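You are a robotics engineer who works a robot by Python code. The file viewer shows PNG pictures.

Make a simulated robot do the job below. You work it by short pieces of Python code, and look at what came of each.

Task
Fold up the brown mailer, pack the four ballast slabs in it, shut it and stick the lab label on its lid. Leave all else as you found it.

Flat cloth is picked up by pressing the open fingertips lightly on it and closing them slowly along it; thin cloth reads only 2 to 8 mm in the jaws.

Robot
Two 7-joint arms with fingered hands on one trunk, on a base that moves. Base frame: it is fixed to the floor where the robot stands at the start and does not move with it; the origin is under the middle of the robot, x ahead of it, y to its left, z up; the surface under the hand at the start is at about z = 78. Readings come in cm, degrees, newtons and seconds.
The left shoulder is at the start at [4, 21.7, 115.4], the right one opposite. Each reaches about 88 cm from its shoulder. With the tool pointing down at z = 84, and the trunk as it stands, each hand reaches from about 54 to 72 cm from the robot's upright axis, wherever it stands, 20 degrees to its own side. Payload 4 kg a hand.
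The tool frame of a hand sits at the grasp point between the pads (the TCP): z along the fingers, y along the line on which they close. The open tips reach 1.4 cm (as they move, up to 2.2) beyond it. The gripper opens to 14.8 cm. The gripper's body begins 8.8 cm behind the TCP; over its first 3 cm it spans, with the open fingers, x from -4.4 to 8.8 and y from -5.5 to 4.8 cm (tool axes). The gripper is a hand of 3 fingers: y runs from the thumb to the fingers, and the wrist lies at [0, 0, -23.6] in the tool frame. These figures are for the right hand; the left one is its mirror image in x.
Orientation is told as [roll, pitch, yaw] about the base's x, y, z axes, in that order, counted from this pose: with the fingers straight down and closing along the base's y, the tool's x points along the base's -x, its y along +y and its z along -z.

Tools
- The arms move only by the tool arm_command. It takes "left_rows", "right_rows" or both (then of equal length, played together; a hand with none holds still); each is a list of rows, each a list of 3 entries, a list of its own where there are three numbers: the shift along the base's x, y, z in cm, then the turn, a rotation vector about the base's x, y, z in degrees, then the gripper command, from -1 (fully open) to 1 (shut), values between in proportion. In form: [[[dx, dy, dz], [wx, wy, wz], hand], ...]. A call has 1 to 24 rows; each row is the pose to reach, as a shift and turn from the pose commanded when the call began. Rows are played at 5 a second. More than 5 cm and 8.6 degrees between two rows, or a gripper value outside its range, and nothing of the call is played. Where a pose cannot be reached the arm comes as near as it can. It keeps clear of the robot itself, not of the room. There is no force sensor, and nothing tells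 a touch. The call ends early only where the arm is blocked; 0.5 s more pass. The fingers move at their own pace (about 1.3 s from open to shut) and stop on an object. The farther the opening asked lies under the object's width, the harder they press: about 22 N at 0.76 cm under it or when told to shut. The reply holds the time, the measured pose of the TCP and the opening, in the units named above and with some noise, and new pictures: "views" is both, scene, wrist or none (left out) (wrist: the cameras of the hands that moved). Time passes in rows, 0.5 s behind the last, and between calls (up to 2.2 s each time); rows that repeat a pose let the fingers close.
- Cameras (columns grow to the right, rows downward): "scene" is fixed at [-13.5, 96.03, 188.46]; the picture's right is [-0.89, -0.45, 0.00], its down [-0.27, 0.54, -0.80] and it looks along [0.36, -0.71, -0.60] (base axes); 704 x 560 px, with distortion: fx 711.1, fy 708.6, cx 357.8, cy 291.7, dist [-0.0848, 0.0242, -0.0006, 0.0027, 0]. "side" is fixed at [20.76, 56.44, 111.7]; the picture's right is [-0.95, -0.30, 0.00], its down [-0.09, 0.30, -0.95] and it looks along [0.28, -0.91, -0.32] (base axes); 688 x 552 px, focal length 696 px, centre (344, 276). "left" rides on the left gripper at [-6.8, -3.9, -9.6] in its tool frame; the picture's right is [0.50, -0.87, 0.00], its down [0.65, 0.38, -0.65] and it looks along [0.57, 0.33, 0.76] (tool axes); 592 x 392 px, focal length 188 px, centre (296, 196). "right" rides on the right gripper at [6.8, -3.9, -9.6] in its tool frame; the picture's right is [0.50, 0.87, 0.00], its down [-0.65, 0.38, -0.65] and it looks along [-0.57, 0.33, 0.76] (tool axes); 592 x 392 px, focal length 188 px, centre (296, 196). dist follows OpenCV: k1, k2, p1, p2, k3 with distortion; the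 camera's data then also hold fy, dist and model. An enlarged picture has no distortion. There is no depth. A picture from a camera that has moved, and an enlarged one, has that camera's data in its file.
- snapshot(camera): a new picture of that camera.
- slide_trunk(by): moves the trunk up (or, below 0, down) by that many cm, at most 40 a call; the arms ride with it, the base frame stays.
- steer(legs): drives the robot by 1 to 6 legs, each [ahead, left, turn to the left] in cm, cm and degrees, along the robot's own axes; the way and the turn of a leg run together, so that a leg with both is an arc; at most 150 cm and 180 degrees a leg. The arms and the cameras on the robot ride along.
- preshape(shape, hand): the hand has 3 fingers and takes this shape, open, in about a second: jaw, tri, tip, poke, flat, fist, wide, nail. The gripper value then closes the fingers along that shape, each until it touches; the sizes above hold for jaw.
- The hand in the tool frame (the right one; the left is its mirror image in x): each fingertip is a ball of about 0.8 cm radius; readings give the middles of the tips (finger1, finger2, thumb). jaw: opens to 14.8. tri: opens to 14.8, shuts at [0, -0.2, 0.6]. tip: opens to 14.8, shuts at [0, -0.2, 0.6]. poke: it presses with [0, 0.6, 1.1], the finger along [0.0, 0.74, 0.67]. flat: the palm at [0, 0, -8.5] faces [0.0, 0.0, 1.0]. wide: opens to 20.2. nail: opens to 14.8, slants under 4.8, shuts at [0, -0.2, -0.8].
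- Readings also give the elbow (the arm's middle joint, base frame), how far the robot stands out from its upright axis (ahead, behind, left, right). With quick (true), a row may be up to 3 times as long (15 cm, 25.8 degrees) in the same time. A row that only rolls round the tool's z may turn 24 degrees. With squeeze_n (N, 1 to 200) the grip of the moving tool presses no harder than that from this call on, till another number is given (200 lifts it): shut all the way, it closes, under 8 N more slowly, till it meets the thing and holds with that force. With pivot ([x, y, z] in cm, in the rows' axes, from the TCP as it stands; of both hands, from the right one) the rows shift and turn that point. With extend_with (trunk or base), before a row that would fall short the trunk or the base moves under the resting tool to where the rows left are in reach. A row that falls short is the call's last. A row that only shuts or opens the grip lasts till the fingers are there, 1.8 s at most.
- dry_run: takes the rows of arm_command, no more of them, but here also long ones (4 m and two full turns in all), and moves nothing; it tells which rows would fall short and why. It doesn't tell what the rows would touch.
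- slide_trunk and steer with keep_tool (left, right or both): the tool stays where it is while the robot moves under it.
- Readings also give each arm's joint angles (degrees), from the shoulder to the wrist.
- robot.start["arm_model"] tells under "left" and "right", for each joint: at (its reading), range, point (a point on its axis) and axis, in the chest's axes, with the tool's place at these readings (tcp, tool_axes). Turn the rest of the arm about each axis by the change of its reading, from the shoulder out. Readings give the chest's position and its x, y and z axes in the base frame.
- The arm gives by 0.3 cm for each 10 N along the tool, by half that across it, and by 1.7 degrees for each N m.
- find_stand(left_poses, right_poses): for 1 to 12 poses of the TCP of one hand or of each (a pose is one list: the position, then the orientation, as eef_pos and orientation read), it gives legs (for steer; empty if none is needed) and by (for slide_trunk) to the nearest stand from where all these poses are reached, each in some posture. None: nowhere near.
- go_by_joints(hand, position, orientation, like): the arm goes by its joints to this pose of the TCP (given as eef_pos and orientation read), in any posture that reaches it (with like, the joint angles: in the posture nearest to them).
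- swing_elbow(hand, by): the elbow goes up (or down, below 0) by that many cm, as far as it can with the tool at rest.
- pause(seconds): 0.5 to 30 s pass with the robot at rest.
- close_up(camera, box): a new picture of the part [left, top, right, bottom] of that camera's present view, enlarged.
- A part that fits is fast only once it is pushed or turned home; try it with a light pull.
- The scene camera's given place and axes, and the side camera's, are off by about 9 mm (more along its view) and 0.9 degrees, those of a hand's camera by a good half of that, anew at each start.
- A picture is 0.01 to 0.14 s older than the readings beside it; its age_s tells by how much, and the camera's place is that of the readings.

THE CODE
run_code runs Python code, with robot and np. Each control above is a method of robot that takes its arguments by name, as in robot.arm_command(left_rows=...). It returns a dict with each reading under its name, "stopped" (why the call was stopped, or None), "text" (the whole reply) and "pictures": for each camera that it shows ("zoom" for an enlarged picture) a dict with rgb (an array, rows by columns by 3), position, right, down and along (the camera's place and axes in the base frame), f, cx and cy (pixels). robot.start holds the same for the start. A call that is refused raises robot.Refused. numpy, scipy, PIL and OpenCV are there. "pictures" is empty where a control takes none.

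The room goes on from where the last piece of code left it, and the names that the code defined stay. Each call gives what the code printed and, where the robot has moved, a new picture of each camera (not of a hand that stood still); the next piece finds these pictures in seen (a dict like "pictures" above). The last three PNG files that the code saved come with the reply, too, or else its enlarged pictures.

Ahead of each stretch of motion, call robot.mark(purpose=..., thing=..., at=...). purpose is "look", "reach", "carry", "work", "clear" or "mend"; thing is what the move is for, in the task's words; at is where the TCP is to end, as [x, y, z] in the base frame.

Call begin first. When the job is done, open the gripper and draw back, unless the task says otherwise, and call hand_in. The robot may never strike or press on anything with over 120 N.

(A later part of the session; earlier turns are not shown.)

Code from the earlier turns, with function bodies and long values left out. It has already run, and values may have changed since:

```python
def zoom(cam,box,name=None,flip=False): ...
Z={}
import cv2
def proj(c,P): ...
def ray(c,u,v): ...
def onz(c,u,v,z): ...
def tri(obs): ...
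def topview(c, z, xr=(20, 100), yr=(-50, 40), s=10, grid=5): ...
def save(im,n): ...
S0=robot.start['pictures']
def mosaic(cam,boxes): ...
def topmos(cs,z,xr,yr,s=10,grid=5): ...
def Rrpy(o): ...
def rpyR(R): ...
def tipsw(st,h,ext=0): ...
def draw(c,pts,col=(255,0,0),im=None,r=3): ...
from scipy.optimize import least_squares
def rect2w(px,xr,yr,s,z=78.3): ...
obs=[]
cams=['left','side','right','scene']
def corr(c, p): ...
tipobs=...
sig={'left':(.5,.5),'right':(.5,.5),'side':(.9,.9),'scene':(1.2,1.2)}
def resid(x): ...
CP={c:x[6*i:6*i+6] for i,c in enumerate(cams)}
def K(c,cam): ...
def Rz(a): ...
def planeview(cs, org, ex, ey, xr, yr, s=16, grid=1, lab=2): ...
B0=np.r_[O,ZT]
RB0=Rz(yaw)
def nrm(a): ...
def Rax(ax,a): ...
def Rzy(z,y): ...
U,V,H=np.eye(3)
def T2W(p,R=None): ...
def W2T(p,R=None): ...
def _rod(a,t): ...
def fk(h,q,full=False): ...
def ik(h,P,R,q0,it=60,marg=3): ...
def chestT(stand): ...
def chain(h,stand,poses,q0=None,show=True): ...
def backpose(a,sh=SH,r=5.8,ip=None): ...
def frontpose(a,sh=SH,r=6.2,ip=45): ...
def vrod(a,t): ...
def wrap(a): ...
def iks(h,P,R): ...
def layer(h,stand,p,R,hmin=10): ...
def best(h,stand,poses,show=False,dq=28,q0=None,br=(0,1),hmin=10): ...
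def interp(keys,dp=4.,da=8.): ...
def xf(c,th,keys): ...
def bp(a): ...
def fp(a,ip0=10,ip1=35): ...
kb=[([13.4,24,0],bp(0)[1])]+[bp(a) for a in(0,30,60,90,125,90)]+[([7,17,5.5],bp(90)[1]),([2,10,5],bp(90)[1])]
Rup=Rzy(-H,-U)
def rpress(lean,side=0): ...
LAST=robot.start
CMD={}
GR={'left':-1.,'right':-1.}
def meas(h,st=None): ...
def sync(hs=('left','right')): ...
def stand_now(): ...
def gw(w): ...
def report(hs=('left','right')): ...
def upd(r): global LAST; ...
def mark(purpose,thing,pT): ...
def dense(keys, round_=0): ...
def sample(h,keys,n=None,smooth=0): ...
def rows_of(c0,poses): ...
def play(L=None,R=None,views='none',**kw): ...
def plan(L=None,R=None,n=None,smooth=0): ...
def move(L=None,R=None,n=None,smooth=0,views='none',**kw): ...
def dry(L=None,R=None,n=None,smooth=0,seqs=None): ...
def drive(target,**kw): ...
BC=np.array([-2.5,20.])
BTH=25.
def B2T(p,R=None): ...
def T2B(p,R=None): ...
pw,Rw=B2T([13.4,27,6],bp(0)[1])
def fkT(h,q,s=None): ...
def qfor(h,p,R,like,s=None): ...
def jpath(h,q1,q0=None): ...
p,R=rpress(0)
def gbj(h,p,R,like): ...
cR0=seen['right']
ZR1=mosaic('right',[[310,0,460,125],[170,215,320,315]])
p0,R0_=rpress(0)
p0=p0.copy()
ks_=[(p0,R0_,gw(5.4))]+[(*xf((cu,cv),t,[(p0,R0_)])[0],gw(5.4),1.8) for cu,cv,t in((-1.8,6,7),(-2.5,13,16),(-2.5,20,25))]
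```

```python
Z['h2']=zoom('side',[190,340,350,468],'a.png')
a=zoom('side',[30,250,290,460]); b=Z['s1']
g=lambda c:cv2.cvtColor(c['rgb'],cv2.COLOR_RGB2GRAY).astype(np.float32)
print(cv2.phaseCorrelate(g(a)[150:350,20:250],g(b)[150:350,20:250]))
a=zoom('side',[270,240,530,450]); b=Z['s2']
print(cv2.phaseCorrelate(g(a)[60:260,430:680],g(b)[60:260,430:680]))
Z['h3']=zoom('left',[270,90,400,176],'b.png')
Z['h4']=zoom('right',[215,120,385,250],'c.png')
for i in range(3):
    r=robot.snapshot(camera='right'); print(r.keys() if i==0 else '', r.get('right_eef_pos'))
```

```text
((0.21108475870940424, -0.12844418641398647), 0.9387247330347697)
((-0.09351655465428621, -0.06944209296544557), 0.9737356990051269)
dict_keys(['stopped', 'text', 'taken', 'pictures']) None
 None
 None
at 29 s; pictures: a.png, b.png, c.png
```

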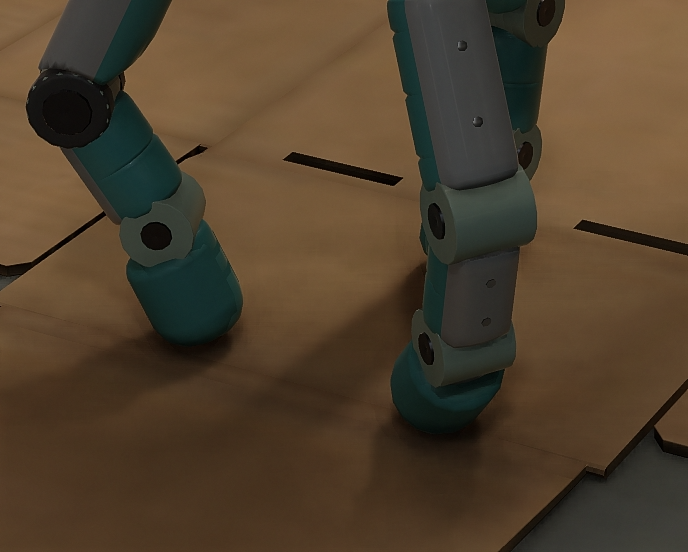

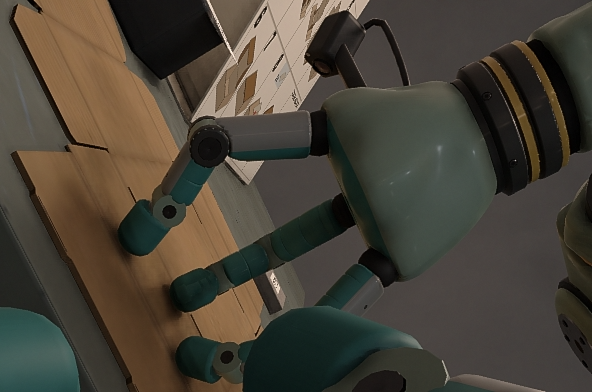

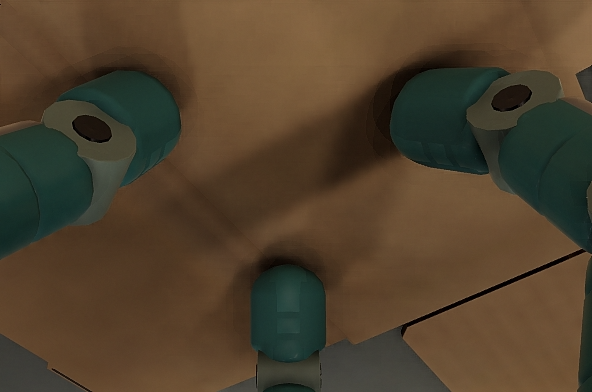

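```python
def tipsT(r): return np.array([[r*.866,r*.5,.6],[-r*.866,r*.5,.6],[0,-r,.6]])
A_=np.array([5,-29.85,0.78]); B_=np.array([13,-19.35,0.78]); rr=np.linalg.norm(A_-B_)/3**.5
ab=nrm(B_-A_); n3=np.array([-ab[1],ab[0],0])   # toward finger2
Rp=Rzy(-H,Rz(60)@n3); T_=tipsT(rr); print((Rp@T_.T).T)
Rp=Rax(ab,5)@Rp; pp=B_-Rp@T_[2]; print(pp,pp+(Rp@T_.T).T,2*rr-1.6)
gp=gw(2*rr-1.6)
s2=[-54,14,3,109.4]
push=[(pp+[0,-1.2,0],Rp),(pp,Rp)]+[xf((cu,cv),t,[(pp,Rp)])[0] for cu,cv,t in((-0.8,6.7,8.3),(-1.7,13.3,16.7),(-2.5,20,25))]
print(best('right',s2,interp(push),show=3,br=(1,)))
print(best('right',s2,interp(xf(BC,BTH,[rpress(0),rpress(50),rpress(0)])),show=3,br=(1,)))
print(best('left',s2,interp(xf(BC,BTH,kb),5,12),show=3,br=(1,)))
d_=np.array(s2[:2])-stand_now()[:2]
hov=pp+[0,-1.2,3.0]-np.r_[d_,0]
kR=[(CMD['right'][0]+[0,-2,3.5],CMD['right'][1],GR['right']),(hov,Rp,gp)]
dry(R=kR,smooth=1)
mark('mend','brown mailer',pp)
move(R=kR,smooth=1); drive(s2[:3]); sync(); report()
```

```text
[[-0.97 -7.56 -0.6 ]
 [-6.06  4.62 -0.6 ]
 [ 7.03  2.94 -0.6 ]]
[  6.02 -22.33   1.71] [[  5.   -29.85   0.78]
 [ -0.06 -17.7    1.78]
 [ 13.   -19.35   0.78]] 13.642484486898235
0 [  6.  -23.5   1.7] [ 98.  -1. 124.  57. -92. -85. 136.] m 22 el [-12.  -8.  35.]
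3 [  7.6 -17.1   1.7] [ 99.  -6. 128.  57. -97. -83. 138.] m 17 el [-13.  -4.  35.]
6 [ 9.8 -9.1  1.7] [  99.  -11.  133.   50. -102.  -84.  143.] m 12 el [-13.  -1.  35.]
9 [11.8 -0.6  1.7] [ 93. -15. 125.  34. -92. -94. 152.] m 8 el [-13.   2.  32.]
10 [12.4  2.3  1.7] [  86.  -15.  100.   22.  -64. -106.  162.] m 7 el [-13.   1.  29.]
7.369923679064943
0 [-0.8 18.1  1.6] [  83.    7.  -91.   75.  117. -105. -101.] m 30 el [-12.  -7.  27.]
3 [-1.2 17.9  2.1] [ 79.  17. -89. 101.  89. -96. -87.] m 40 el [-13. -13.  25.]
6 [-1.6 17.7  2.6] [ 76.  22. -96. 117.  58. -91. -72.] m 27 el [-15. -17.  23.]
9 [-1.5 17.7  2.5] [ 75.  21. -91. 113.  69. -93. -78.] m 31 el [-14. -16.  22.]
12 [-1.  17.9  2. ] [  77.   14.  -84.   93.   98. -103.  -91.] m 37 el [-13. -12.  24.]
14 [-0.8 18.1  1.6] [  81.    7.  -87.   75.  116. -108. -100.] m 30 el [-13.  -7.  26.]
23.916071792856034
0 [-0.5 47.4  0. ] [  33.   20.   33.   48.  136. -134.  136.] m 28 el [-31.  51.   5.]
3 [ 4.8 36.   0.1] [  31.   17.    8.   56.  132. -101.  121.] m 29 el [-31.  48.   3.]
6 [ 4.1 35.7  3. ] [  35.   17.   11.   57.  131. -114.  103.] m 33 el [-29.  48.   5.]
9 [ 2.2 34.8  5.1] [  33.   23.    1.   74.  128. -108.   84.] m 36 el [-31.  51.   5.]
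12 [-0.4 33.5  5.9] [ 28.  35. -14.  96. 115. -83.  65.] m 48 el [-35.  57.   6.]
15 [-3.4 32.1  4.9] [ 12.  28.  -3. 114.  93. -74.  38.] m 30 el [-42.  53.   1.]
18 [-0.4 33.5  5.9] [ 28.  35. -14.  96. 115. -83.  65.] m 48 el [-35.  57.   6.]
21 [-4.1 34.1  5.2] [ 21.  34.  -5. 103. 115. -89.  68.] m 41 el [-39.  56.   4.]
22 [-4.9 29.9  5. ] [ 19.  29.  -6. 109. 108. -89.  73.] m 35 el [-38.  54.   2.]
28.93977040120006
11 rows; every row is in reach
right fingertips at the last pose, as now bent (base frame): [[38.9, -38.4, 81.9], [37.4, -32.6, 82.3], [43.3, -34.2, 81.9]]
[np.float64(-54.108319633259114), np.float64(14.414450477862644), np.float64(3.112706704953154), 108.4] None
t 33.5 stopped None
left T [ 3.25 46.58  6.12] off [0. 0. 0.] [0. 0. 0.] w 3.02 q [ 34.  36.  -6.  57. 153. -99. 123.] tips [[-1.92, 1.06, 0.65], [1.99, 1.07, 0.6], [0.05, -2.35, 0.61]]
right T [  5.96 -23.53   4.75] off [0. 0. 0.] [0. 0. 0.] w 13.53 q [  82.   46.  -78.   60.  126. -118. -146.] tips [[6.61, 3.8, 0.63], [-6.59, 3.78, 0.6], [-0.02, -7.73, 0.66]]
at 33 s; pictures: scene, right, left, side
```

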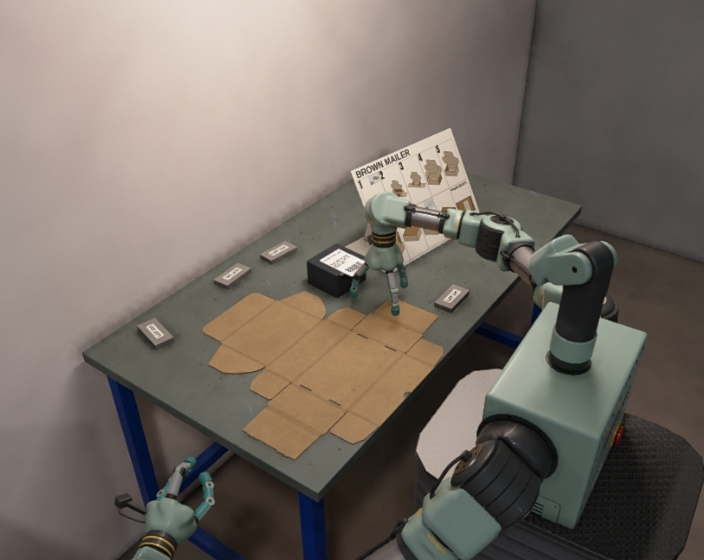

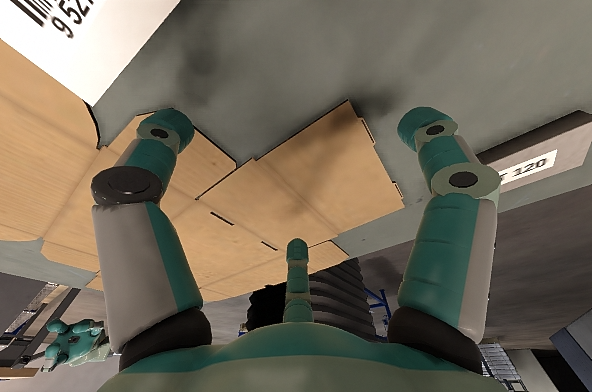

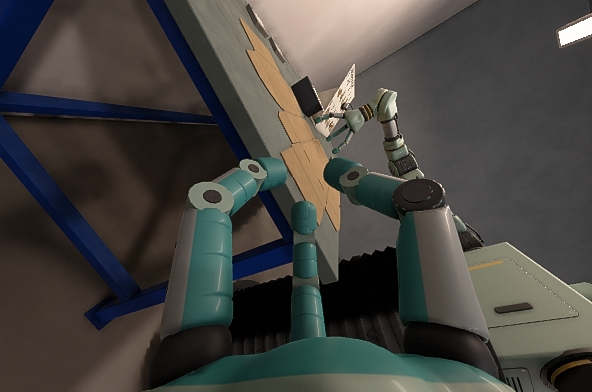

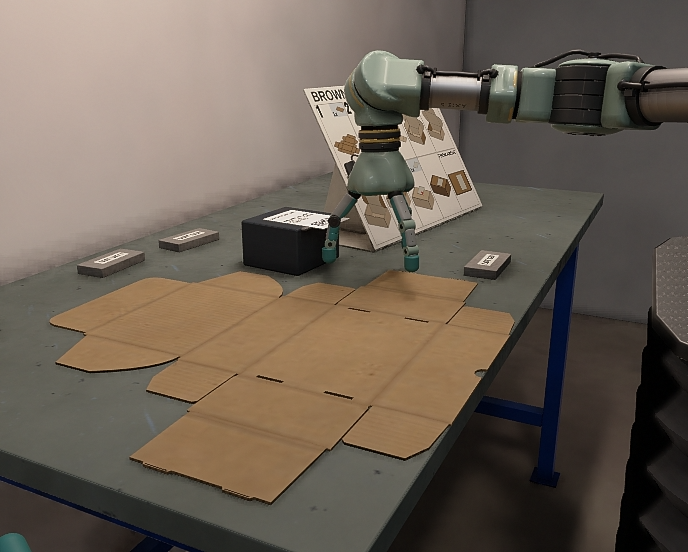

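```python
TH=0.25
def mir(P): return [(u,-v) for u,v in P]
earB=[(8.0,11.45),(8.0,18.35),(8.35,18.72),(14.16,18.72),(15.45,16.23),(15.75,11.45)]
earF=[(-u,v) for u,v in earB]
outer=[(-7.78,11.8),(-7.78,20.17),(7.78,20.17),(7.78,11.8)]
spine=[(-7.37,20.17),(-7.35,20.85),(7.35,20.85),(7.37,20.17)]
inner=[(-7.35,20.85),(-7.06,28.87),(-5.5,28.87),(-5.3,29.2),(-2.8,29.2),(-2.6,28.87),(2.6,28.87),(2.8,29.2),(5.3,29.2),(5.5,28.87),(7.06,28.87),(7.35,20.85)]
wing=[(16.2,10.65),(16.45,12),(17.0,13.3),(17.9,14.5),(19.2,15.8),(20.8,17.0),(22.6,18.06),(27.63,18.06),(30.2,10.65)]
# name: parent, hinge point (u,v), axis (positive = folding up/in), outline
PAN={'base':(None,None,None,[(-7.65,-11.8),(-7.65,11.8),(7.65,11.8),(7.65,-11.8)]),
'F':('base',(-7.65,0),V,[(-7.65,-11.53),(-15.88,-11.53),(-15.88,11.53),(-7.65,11.53)]),
'B':('base',(7.65,0),-V,[(7.65,-11.53),(15.92,-11.53),(15.92,11.53),(7.65,11.53)]),
'lid':('B',(15.92,0),-V,[(15.92,-10.67),(30.9,-10.67),(30.9,10.67),(15.92,10.67)]),
'tuck':('lid',(30.9,0),-V,[(30.9,-10.2),(36.6,-10.2),(38,-9.6),(38.6,-8.2),(38.6,8.2),(38,9.6),(36.6,10.2),(30.9,10.2)])}
for sd,sg,f in(('L',1,list),('R',-1,mir)):
    PAN['eF'+sd]=('F',(0,sg*11.45),sg*U,f(earF)); PAN['eB'+sd]=('B',(0,sg*11.45),sg*U,f(earB))
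    PAN['o'+sd]=('base',(0,sg*11.8),sg*U,f(outer)); PAN['s'+sd]=('o'+sd,(0,sg*20.17),sg*U,f(spine)); PAN['i'+sd]=('s'+sd,(0,sg*20.85),sg*U,f(inner))
    PAN['w'+sd]=('lid',(0,sg*10.65),sg*U,f(wing))
SLOTS=[[(a*2.47,b*10.93),(a*5.62,b*10.93),(a*5.62,b*11.4),(a*2.47,b*11.4)] for a in(1,-1) for b in(1,-1)]
ANG={k:0. for k in PAN}; HZ=TH/2
def ptf(k,ang):
    par,hp,ax,_=PAN[k]
    if par is None: return np.eye(3),np.zeros(3)
    Rp_,tp=ptf(par,ang); R=_rod(ax,np.radians(ang.get(k,0))); h=np.array([hp[0],hp[1],HZ])
    return Rp_@R,Rp_@(h-R@h)+tp
def ppt(k,uv,ang=None,z=TH):
    R,t=ptf(k,ANG if ang is None else ang); uv=np.atleast_2d(np.array(uv,float))
    return np.c_[uv,np.full(len(uv),z)]@R.T+t
BH=0.04
def B2W(P,pose=None):
    c0,c1,th_=pose if pose is not None else (BC[0],BC[1],BTH)
    return B0+(np.array([c0,c1,BH])+np.atleast_2d(P)@Rz(th_).T)@RB0.T
def overlay(c,ang=None,pose=None,scale=1,only=None,col=(0,255,0),z=TH):
    im=cv2.resize(c['rgb'],None,fx=scale,fy=scale,interpolation=cv2.INTER_CUBIC); im=np.clip(im*1.25,0,255).astype(np.uint8); o=im.copy()
    polys=[ppt(k,PAN[k][3],ang,z) for k in PAN if only is None or k in only]+[ppt('base',s_,ang) for s_ in SLOTS]
    for P in polys:
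        P=B2W(P,pose); Q=np.concatenate([np.linspace(a,b,8) for a,b in zip(P,np.roll(P,-1,0))]); uv=proj(c,Q)*scale-0.5
        for a,b in zip(uv[:-1],uv[1:]):
            if np.abs(a).max()<6000 and np.abs(b).max()<6000: cv2.line(o,tuple(int(x) for x in a*16),tuple(int(x) for x in b*16),col,1,cv2.LINE_AA,4)
    return cv2.addWeighted(im,0.4,o,0.6,0)
cR2=seen['right']; cL2=seen['left']
ZR2=mosaic('right',[[190,80,420,232],[60,60,290,212]]); ZL2=mosaic('left',[[220,10,380,170],[250,110,370,230]])
save(overlay(K(cR2,'right'),pose=(0,0,0),scale=2),'a.png')
save(overlay(K(ZR2[0],'right'),pose=(0,0,0),scale=2),'b.png')
save(overlay(K(ZL2[0],'left'),pose=(0,0,0),scale=2),'c.png')
```

```text
at 33 s; pictures: a.png, b.png, c.png
```

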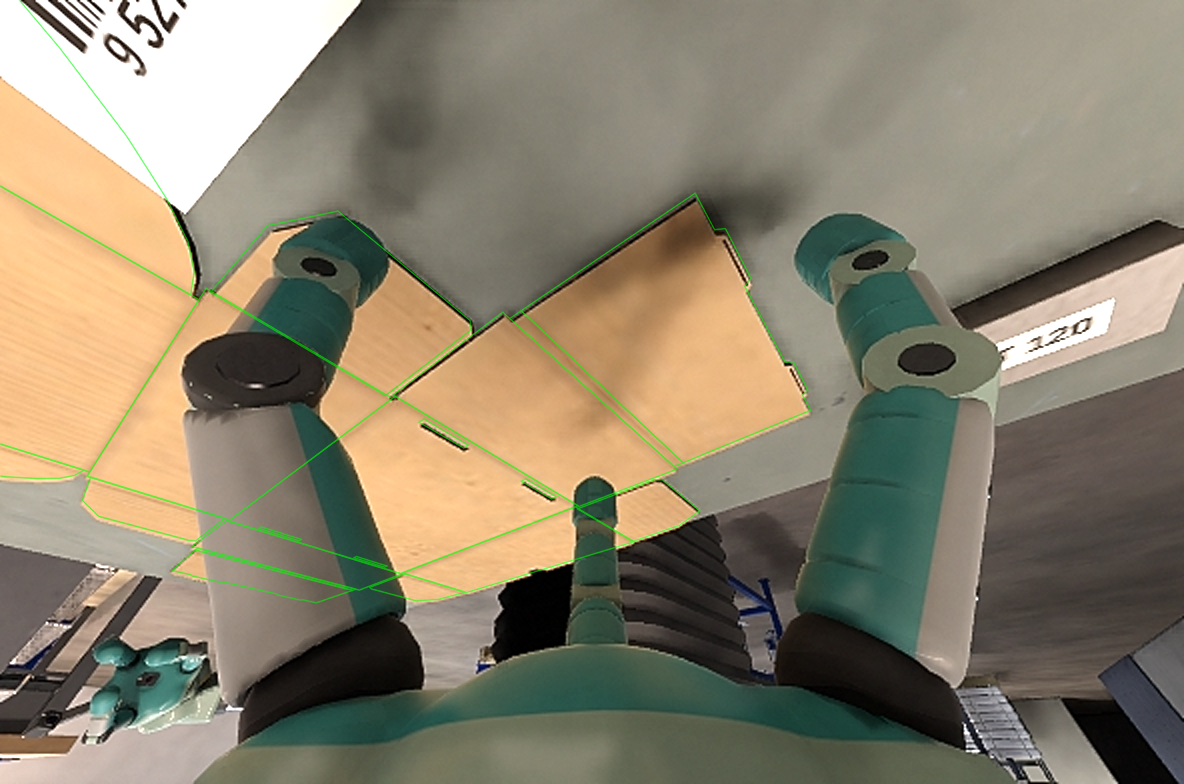

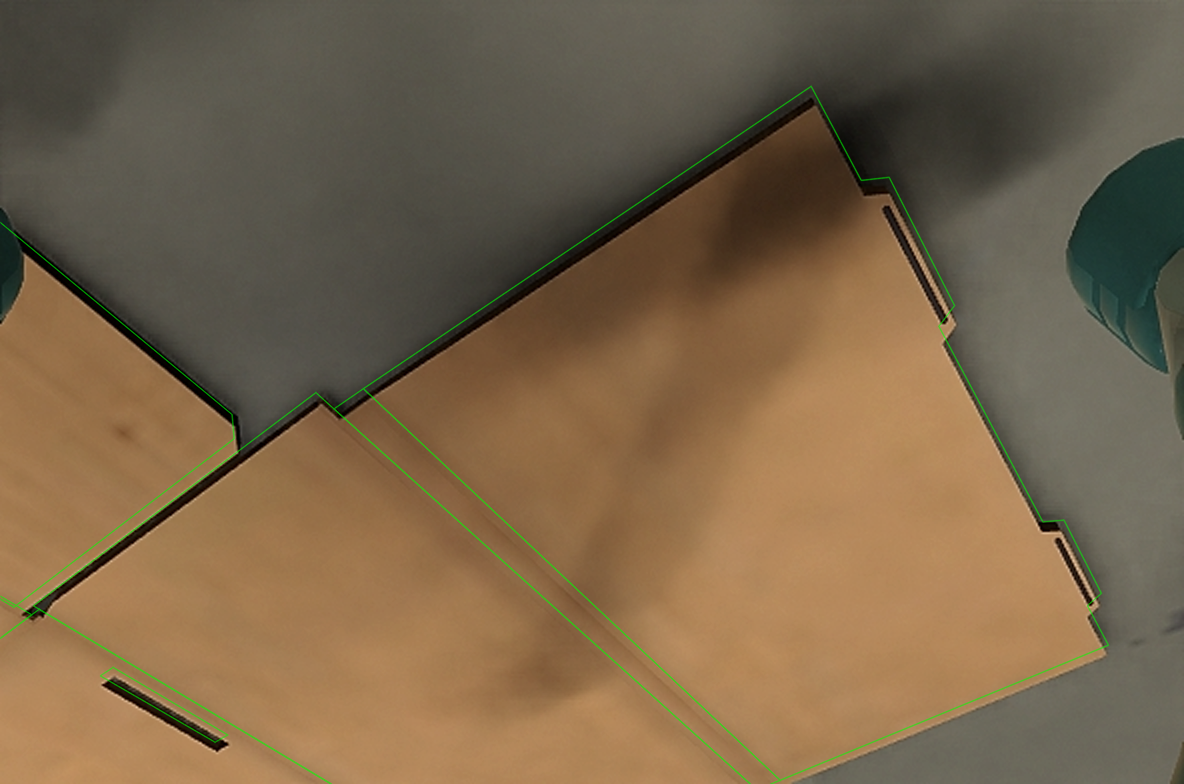

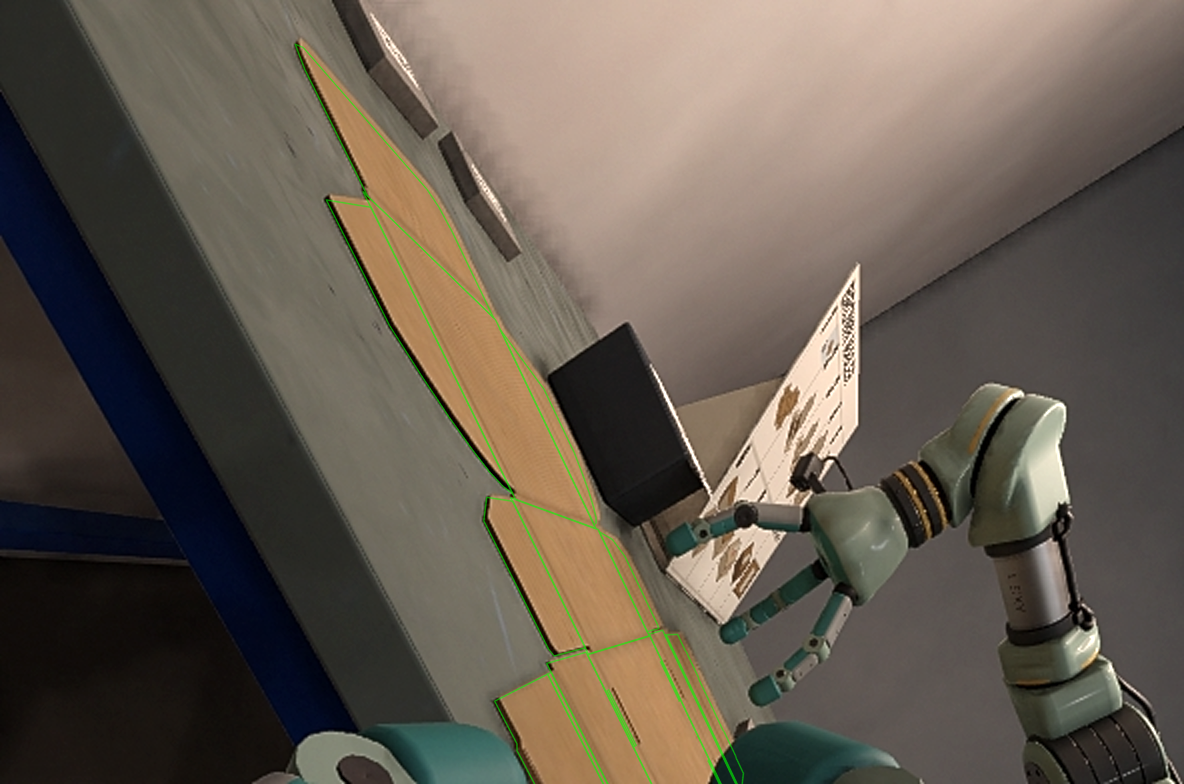

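```python
MP=dict(sBL=(4.045,11.165),sFL=(-4.045,11.165),sBR=(4.045,-11.165),sFR=(-4.045,-11.165),liB=(7.06,28.87),liF=(-7.06,28.87),riB=(7.06,-28.87),riF=(-7.06,-28.87),loB=(7.78,20.17),loF=(-7.78,20.17),roB=(7.78,-20.17),roF=(-7.78,-20.17),fL=(-15.88,11.53),fR=(-15.88,-11.53),e1=(14.16,18.72),e2=(15.45,16.23),w1=(27.63,18.06),w2=(22.6,18.06),w3=(27.63,-18.06),w4=(22.6,-18.06),lL=(30.9,10.67),lR=(30.9,-10.67))
views=[]  # (cam, picture, [(model uv, normalized xy)])
def nxy(c,u,v): return np.array([(u-c['cx'])/c['f'],(v-c['cy'])/c['f']])
for cam in cams: views.append((cam,S0[cam],[(MP[k],n) for cc,k,n in obs if cc==cam]))
views.append(('right',ZR2[0],[(m,nxy(ZR2[0],u/2,v/2)) for m,(u,v) in(((7.06,-28.87),(816,107)),((-7.06,-28.87),(1106,654)),((7.78,-20.17),(321,405)),((5.62,-10.93),(102,684)),((2.47,-11.4),(228,744)))]))
views.append(('right',ZR1[0],[(m,nxy(ZR1[0],u,v)) for m,(u,v) in(((-2.47,-10.93),(409,263)),((-2.47,-11.4),(432,237)),((-5.62,-11.4),(537,334)),((-5.62,-10.93),(514,356)),((2.47,-10.93),(197,76)),((2.47,-11.4),(218,39)))]+[(m,nxy(ZR1[1],u,v)) for m,(u,v) in(((2.47,10.93),(208,149)),((-2.47,10.93),(366,193)),((-2.47,11.4),(362,198)))]))
views.append(('right',cR0,[(m,nxy(cR0,*proj(K(cR0,'right'),B0+RB0@np.r_[q,.25]))) for m,q in(((4.045,11.165),(4.05,11.65)),((-4.045,11.165),(-4.1,11.65)),((-4.045,-11.165),(-4.13,-10.93)),((-15.88,11.53),(-16.1,11.8)),((-15.88,-11.53),(-16.05,-11.3)))]))
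views.append(('left',ZL2[0],[(m,nxy(ZL2[0],u/2,v/2)) for m,(u,v) in(((27.63,18.06),(329,198)),((7.06,28.87),(499,701)),((7.78,20.17),(552,664)),((15.45,16.23),(489,497)))]))
def resid2(x):
    cp={c:x[6*i:6*i+6] for i,c in enumerate(cams)}; du,dv,dt,dz,sc=x[24:29]; nz=x[29:].reshape(-1,6); r=[]
    for (cam,pic,ob),n_ in zip(views,nz):
        c=corr(pic,cp[cam]+n_*(cam in('left','right')))
        P=np.array([list(np.array(m)*(1+sc))+[TH+dz] for m,_ in ob]); d=B2W(P,(du,dv,dt))-c['position']
        e=(np.stack([d@c['right'],d@c['down']],1)/(d@c['along'])[:,None]-np.array([n for _,n in ob]))*np.linalg.norm(d,axis=1)[:,None]
        r+=list(e.ravel()/0.05)+list(n_[:3]/0.08)+list(n_[3:]/0.15)
    for c,P,uv in tipobs:
        cc=corr(c,cp['side']); e=(proj(cc,P)-uv)/c['f']*np.linalg.norm(P-c['position'],axis=1)[:,None]; r+=list(e.ravel()/0.2)
    for c in cams: r+=list(cp[c][:3]/sig[c][0]*1.5)+list(cp[c][3:]/sig[c][1]*1.5)
    r+=[dz/0.5,sc/0.01]
    return np.array(r)
sol=least_squares(resid2,np.r_[np.concatenate([CP[c] for c in cams]),np.zeros(5+6*len(views))]); x=sol.x
cov=np.linalg.inv(sol.jac.T@sol.jac)
print({c:x[6*i:6*i+6] for i,c in enumerate(cams)},x[24:28],x[28]*100,np.sqrt(np.diag(cov))[24:28],np.sqrt(np.mean(sol.fun**2)))
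CP={c:x[6*i:6*i+6] for i,c in enumerate(cams)}
print(meas('right'),stand_now())
kP=[(pp+[0,-1.2,0],Rp,gp,1.5),(pp,Rp,gp,3)]+[(*xf((cu,cv),t,[(pp,Rp)])[0],gp,2.2) for cu,cv,t in((-1.2,6.7,8.3),(-2.4,13.3,16.7),(-3.5,20,25))]
dry(R=kP)
```

```text
{'left': array([-0.45, -0.11, -0.35,  0.06, -0.09,  0.39]), 'side': array([ 0.19, -0.14,  0.2 , -0.03,  0.02,  0.02]), 'right': array([-0.05,  0.19, -0.2 ,  0.09,  0.12,  0.31]), 'scene': array([ 1.2 , -0.71,  0.99,  1.26,  0.24,  0.12])} [-0.08  0.05  0.05  0.02] 0.00766046535496453 [0.07 0.07 0.08 0.07] 0.6021624323980468
(array([  5.96, -23.53,   4.75]), array([[ 0.38, -0.92, -0.07],
       [-0.92, -0.39,  0.05],
       [-0.07,  0.05, -1.  ]])) [np.float64(-54.108319633259114), np.float64(14.414450477862644), np.float64(3.112706704953154), 108.4]
16 rows; every row is in reach
right fingertips at the last pose, as now bent (base frame): [[54.9, -22.2, 78.7], [46.7, -12.0, 79.7], [59.7, -9.8, 78.7]]
at 33 s; pictures: scene, side
```

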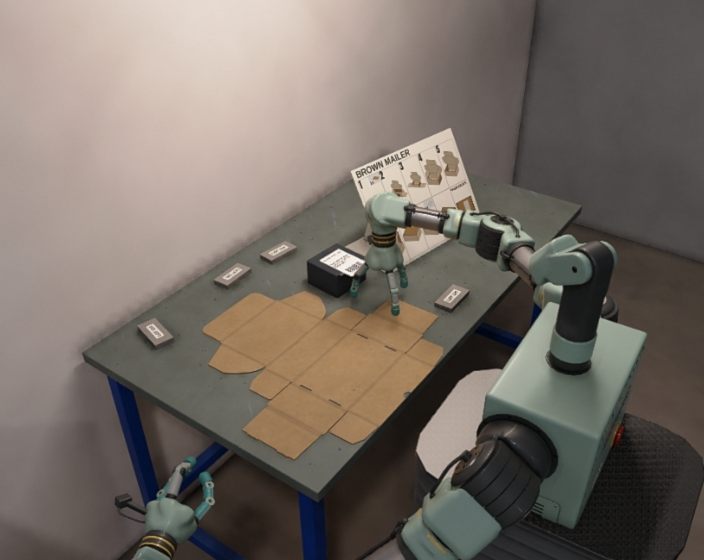

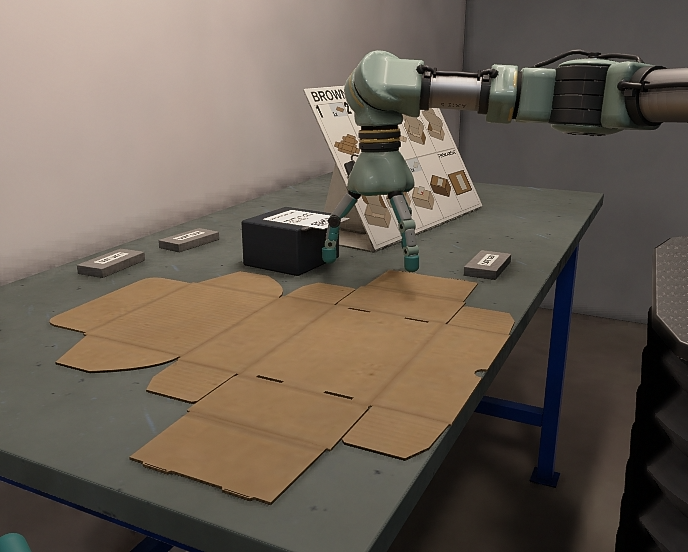

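```python
dz=np.array([0,0,-0.05])
kP=[(k[0]+dz,)+tuple(k[1:]) for k in kP]
mark('work','brown mailer',kP[-1][0])
move(R=kP[:3]); report(['right'])
c=K(robot.snapshot(camera='scene')['pictures']['scene'],'scene')
c=K(zoom('scene',[170,260,470,500]),'scene')
save(overlay(c,pose=(-1.2,6.7,8.3),scale=1.5),'a.png')
```

```text
t 35.4 stopped None
right T [  8.04 -14.64   1.81] off [ 0.05 -0.11  0.15] [ 0.17 -0.14 -0.1 ] w 13.67 q [  79.   36.  -77.   59.  121. -116. -147.] tips [[6.61, 3.8, 0.63], [-6.59, 3.78, 0.6], [0.02, -7.61, 0.65]]
at 35 s; pictures: scene, right, side, a.png
```

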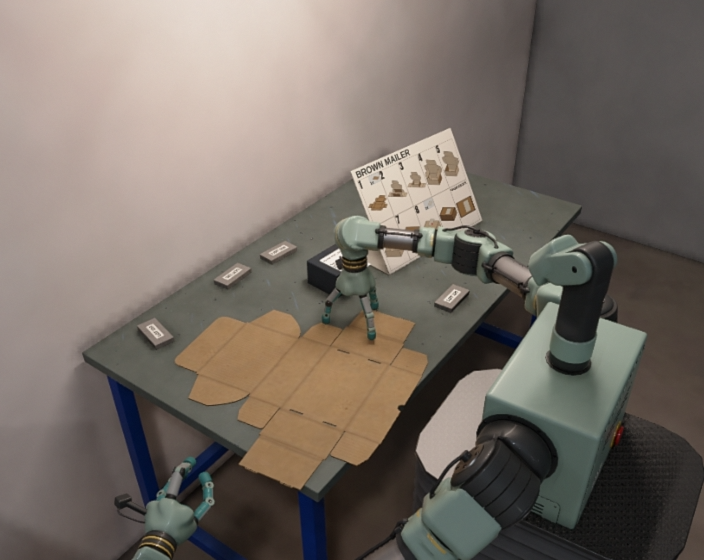

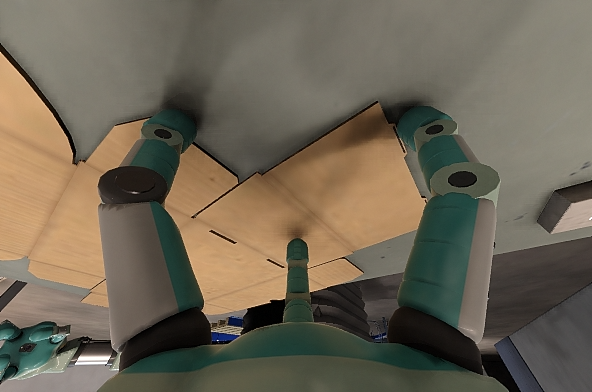

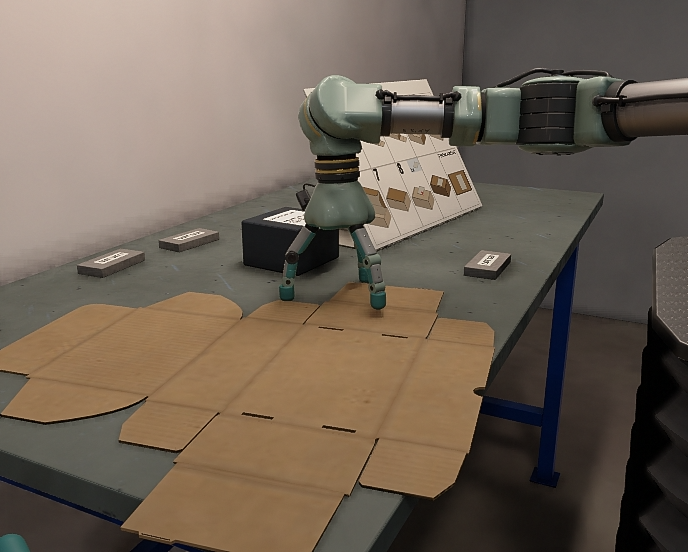

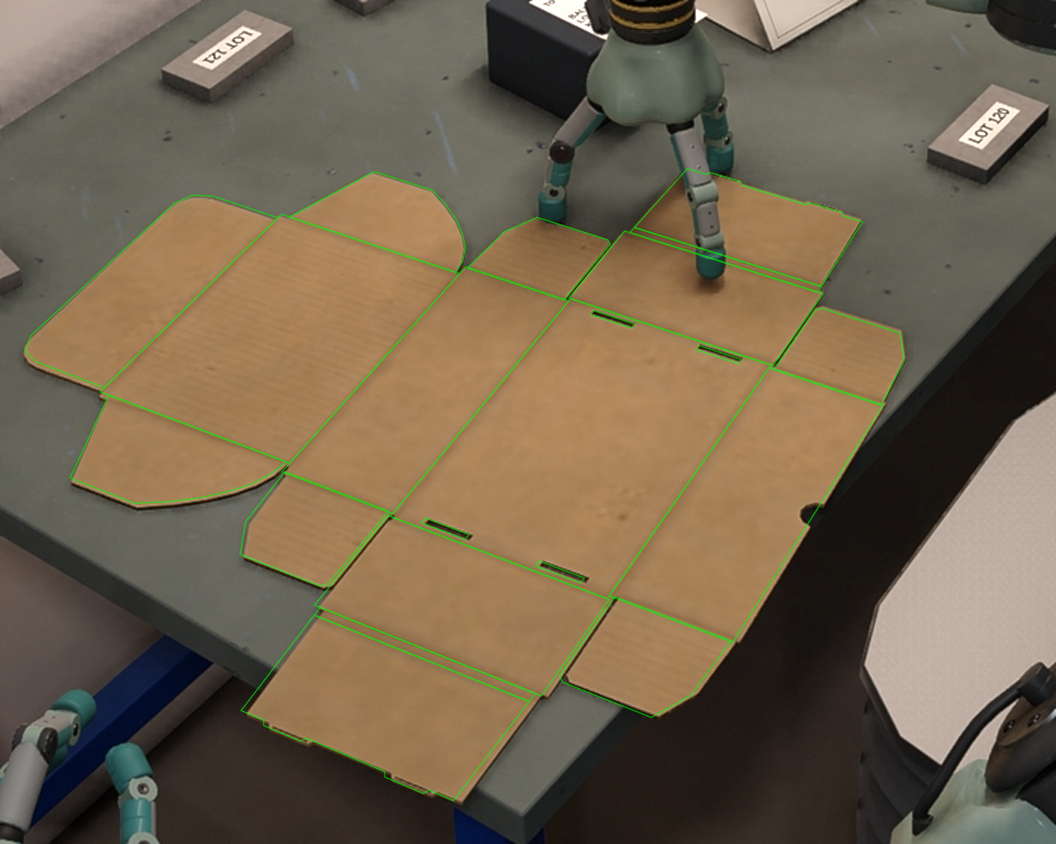

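```python
move(R=kP[3:]); report(['right'])
BC=np.array([-3.5,20.]); BTH=25.
cs=K(zoom('scene',[110,290,410,530]),'scene')
save(overlay(cs,scale=1.5),'a.png')
save(overlay(K(robot.snapshot(camera='left')['pictures']['left'],'left'),scale=2),'b.png')
```

```text
t 38.0 stopped None
right T [11.49  2.36  1.73] off [0.1  0.06 0.07] [ 0.07 -0.37 -0.01] w 13.69 q [  82.   11.  -77.   39.  118. -115. -159.] tips [[6.61, 3.8, 0.63], [-6.59, 3.78, 0.6], [-0.04, -7.76, 0.61]]
at 38 s; pictures: scene, right, side, a.png, b.png
```

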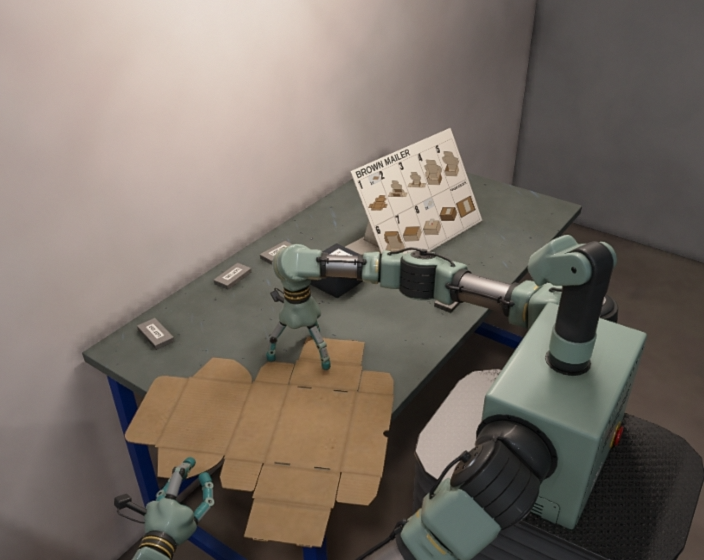

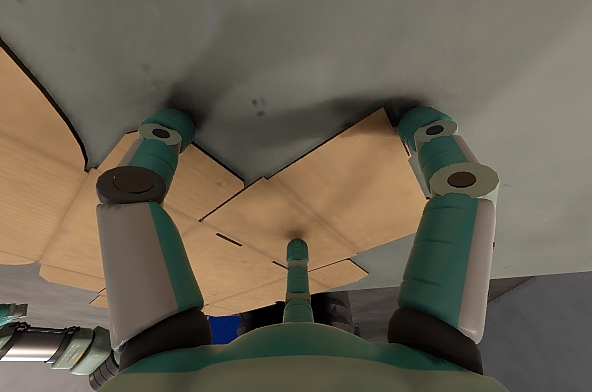

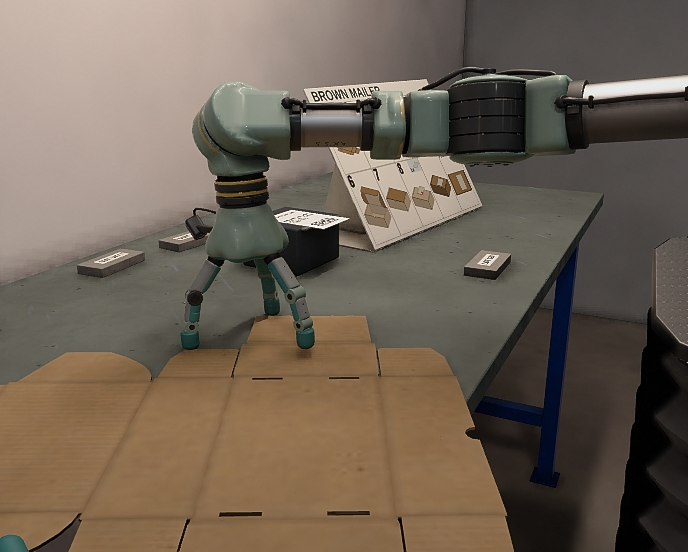

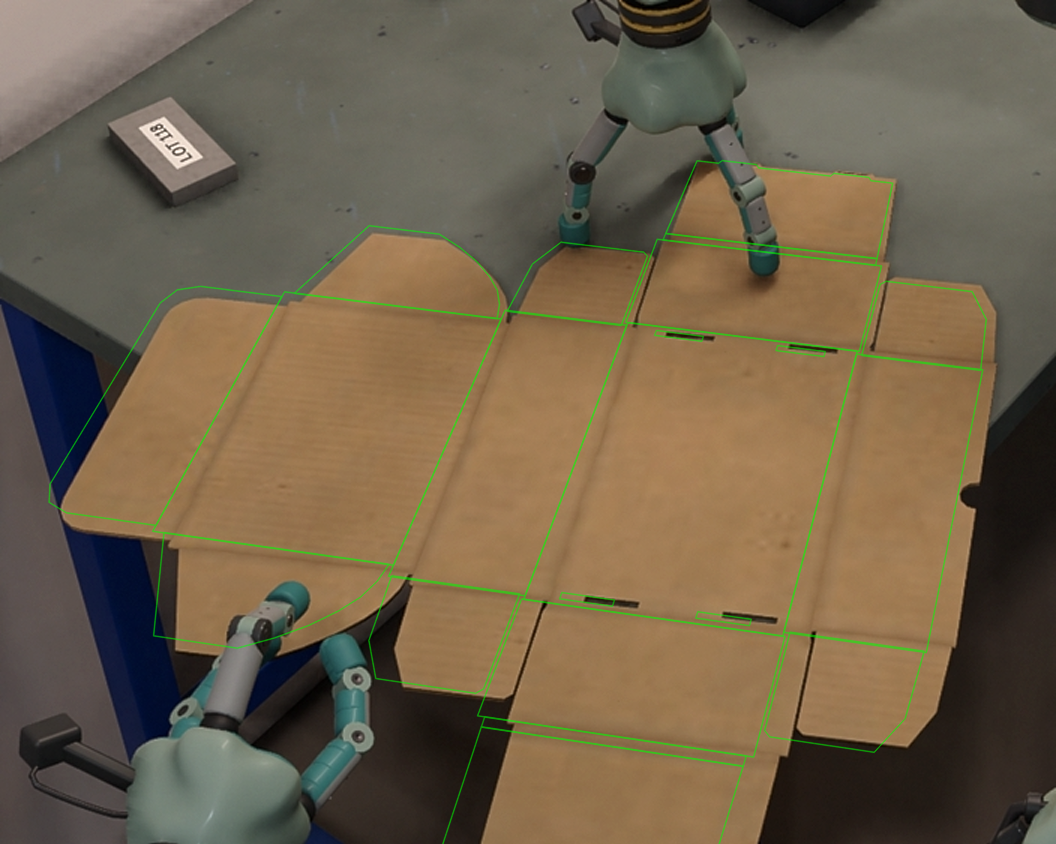

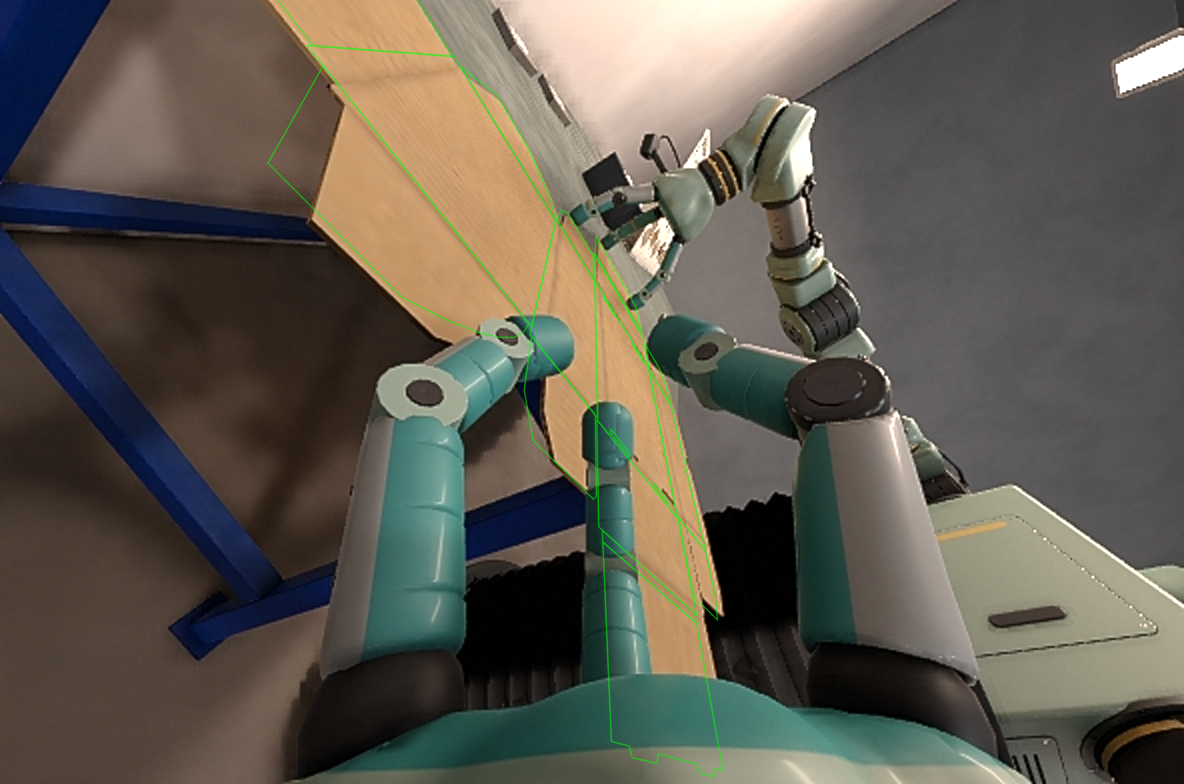

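```python
def fit(picks,free=('pose',),apply=True,z=TH):
    # picks: (camera dict, scale, panel, model uv, pixel[, z])
    global BC,BTH
    keys=[k for k in free if k!='pose']; hp='pose' in free
    def unpack(x):
        a=dict(ANG); a.update(zip(keys,x[3:])); return (x[:3] if hp else [*BC,BTH]),a
    def rs(x):
        pose,a=unpack(x); r=[]
        for pk in picks:
            c,s,k,uv,px=pk[:5]; P=B2W(ppt(k,uv,a,pk[5] if len(pk)>5 else z),pose)[0]
            r+=list((proj(c,P)-np.array(px)/s)/c['f']*np.linalg.norm(P-c['position']))
        return np.r_[r,1e-3*(x-x0)]
    x0=np.r_[BC,BTH,[ANG[k] for k in keys]]; so=least_squares(rs,x0); pose,a=unpack(so.x)
    print('pose',np.round(pose,2),{k:round(a[k],1) for k in keys},'res',np.round(np.linalg.norm(so.fun[:2*len(picks)].reshape(-1,2),axis=1),2))
    if apply: BC=np.array(pose[:2]); BTH=float(pose[2]); ANG.update(a)
sd=K(seen['side'],'side')
fit([(cs,1.5,'base',MP[k],px) for k,px in(('sBL',(611,602)),('sFL',(749,618)),('sBR',(690,336)),('sFR',(813,348)),('fL',(957,647)),('fR',(996,364)),('lL',(170,546)),('w1',(177,651)))]+[(sd,1,'base',MP[k],px) for k,px in(('sBL',(241,514)),('sFL',(349,513)),('sBR',(268,379)),('sFR',(345,378)))])
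cl=K(zoom('left',[140,20,380,290]),'left')
save(overlay(cl,scale=2),'a.png'); save(overlay(sd,scale=1.5),'b.png')
for k in((13.4,10.8),(12,10),(-13.8,10.8)): print(B2T([*k,0]))
```

```text
pose [-4.45 19.36 26.93] {} res [0.09 0.08 0.07 0.08 0.15 0.04 0.06 0.04 0.03 0.03 0.04 0.08]
[ 2.61 35.06  0.  ]
[ 1.72 33.71  0.  ]
[-21.64  22.74   0.  ]
at 38 s; pictures: a.png, b.png
```

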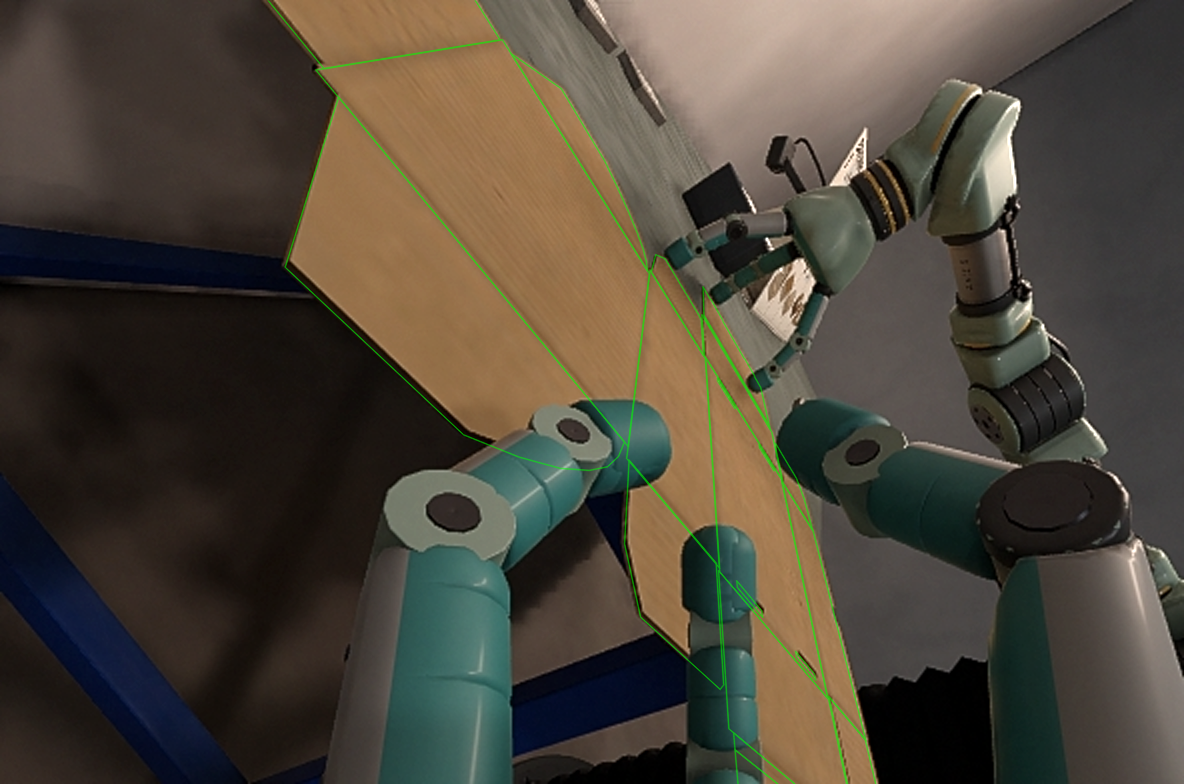

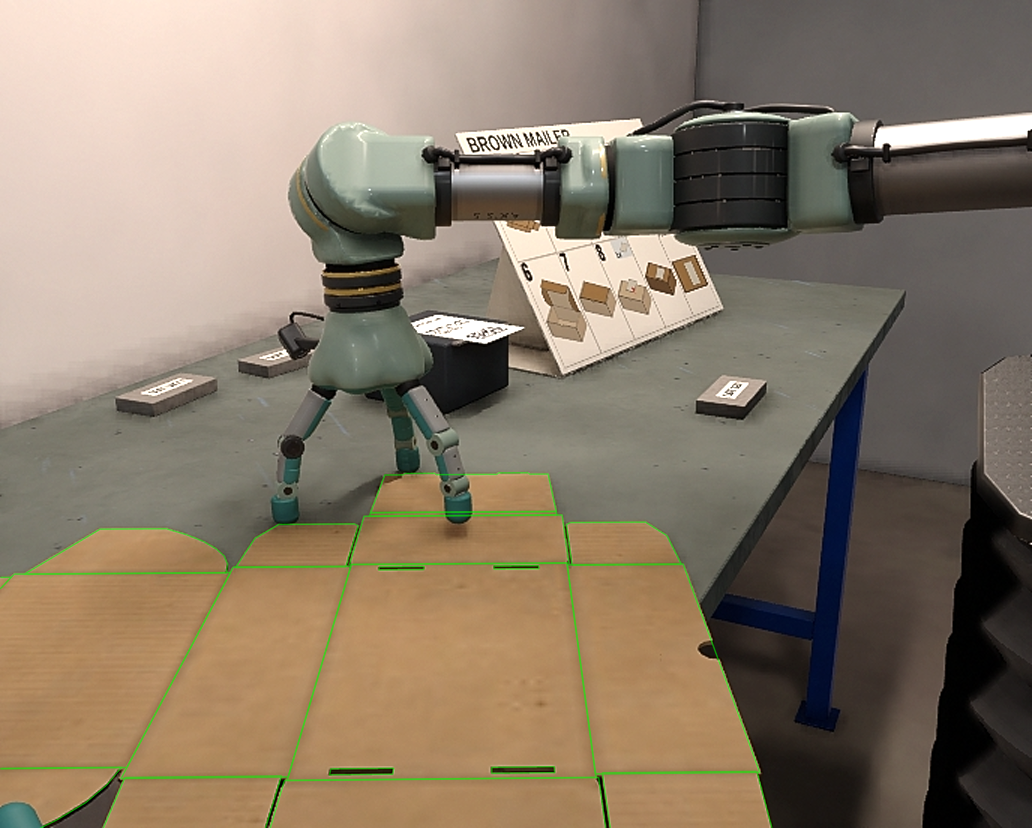

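```python
def rpress(lean,side=0,at=(-1,-2.5),hc=1.0,r=3.45):
    R=Rax(U,side)@Rax(-V,lean)@Rup
    return np.array([at[0],at[1],hc])-R@np.array([0,r/2,0.6]),R
def bp(a,r=6.1,v=11.4,ip=None,n=0.):
    ip=min(a/90,1)*18 if ip is None else ip
    Ra=Rax(-V,a); e=Ra@U; nn=Ra@H
    return np.array([7.65,v,BH+HZ])+r*e+(n-HZ)*nn, Rzy(-V*np.cos(np.radians(ip))-e*np.sin(np.radians(ip)),-nn)
def kB(pr,g,*a): return (*B2T(*pr),g)+a
pr=rpress(50); c0=CMD['right']
kR=[(c0[0]+[0.3,-0.6,3],c0[1],gp),kB((pr[0]+[0,-1,3.5],pr[1]),gw(5.4)),kB(pr,gw(5.4),3.5)]
kL=[kB(([15,23.5,5],bp(0)[1]),gw(3)),kB(bp(0,v=21.5,n=-0.1),gw(2.8),2)]
dry(kL,kR,smooth=1.2)
mark('reach','brown mailer',kR[-1][0])
move(kL,kR,smooth=1.2); report()
save(overlay(K(robot.snapshot(camera='left')['pictures']['left'],'left'),scale=2),'b.png')
```

```text
12 rows; every row is in reach
left fingertips at the last pose, as now bent (base frame): [[49.2, 29.3, 76.6], [45.5, 28.1, 76.6], [47.4, 28.7, 80.0]]
right fingertips at the last pose, as now bent (base frame): [[41.4, -4.8, 77.3], [37.2, 7.7, 77.3], [46.3, 3.8, 86.1]]
t 41.0 stopped None
left T [-1.85 44.67 -0.18] off [ 0.08 -0.09 -0.12] [ 0.04  0.13 -0.22] w 2.93 q [ 20.  34.  -2.  66. 151. -93. 117.] tips [[-1.92, 1.06, 0.65], [1.99, 1.07, 0.6], [-0.05, -2.21, 0.62]]
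right T [-3.69 17.    2.75] off [-0.06  0.02  0.04] [-0.04 -0.13  0.08] w 5.34 q [  60.   25.  -81.  126.   49. -102.  -79.] tips [[3.12, 1.66, 0.6], [-2.96, 1.63, 0.55], [0.05, -3.52, 0.55]]
at 41 s; pictures: scene, right, left, side, b.png
```

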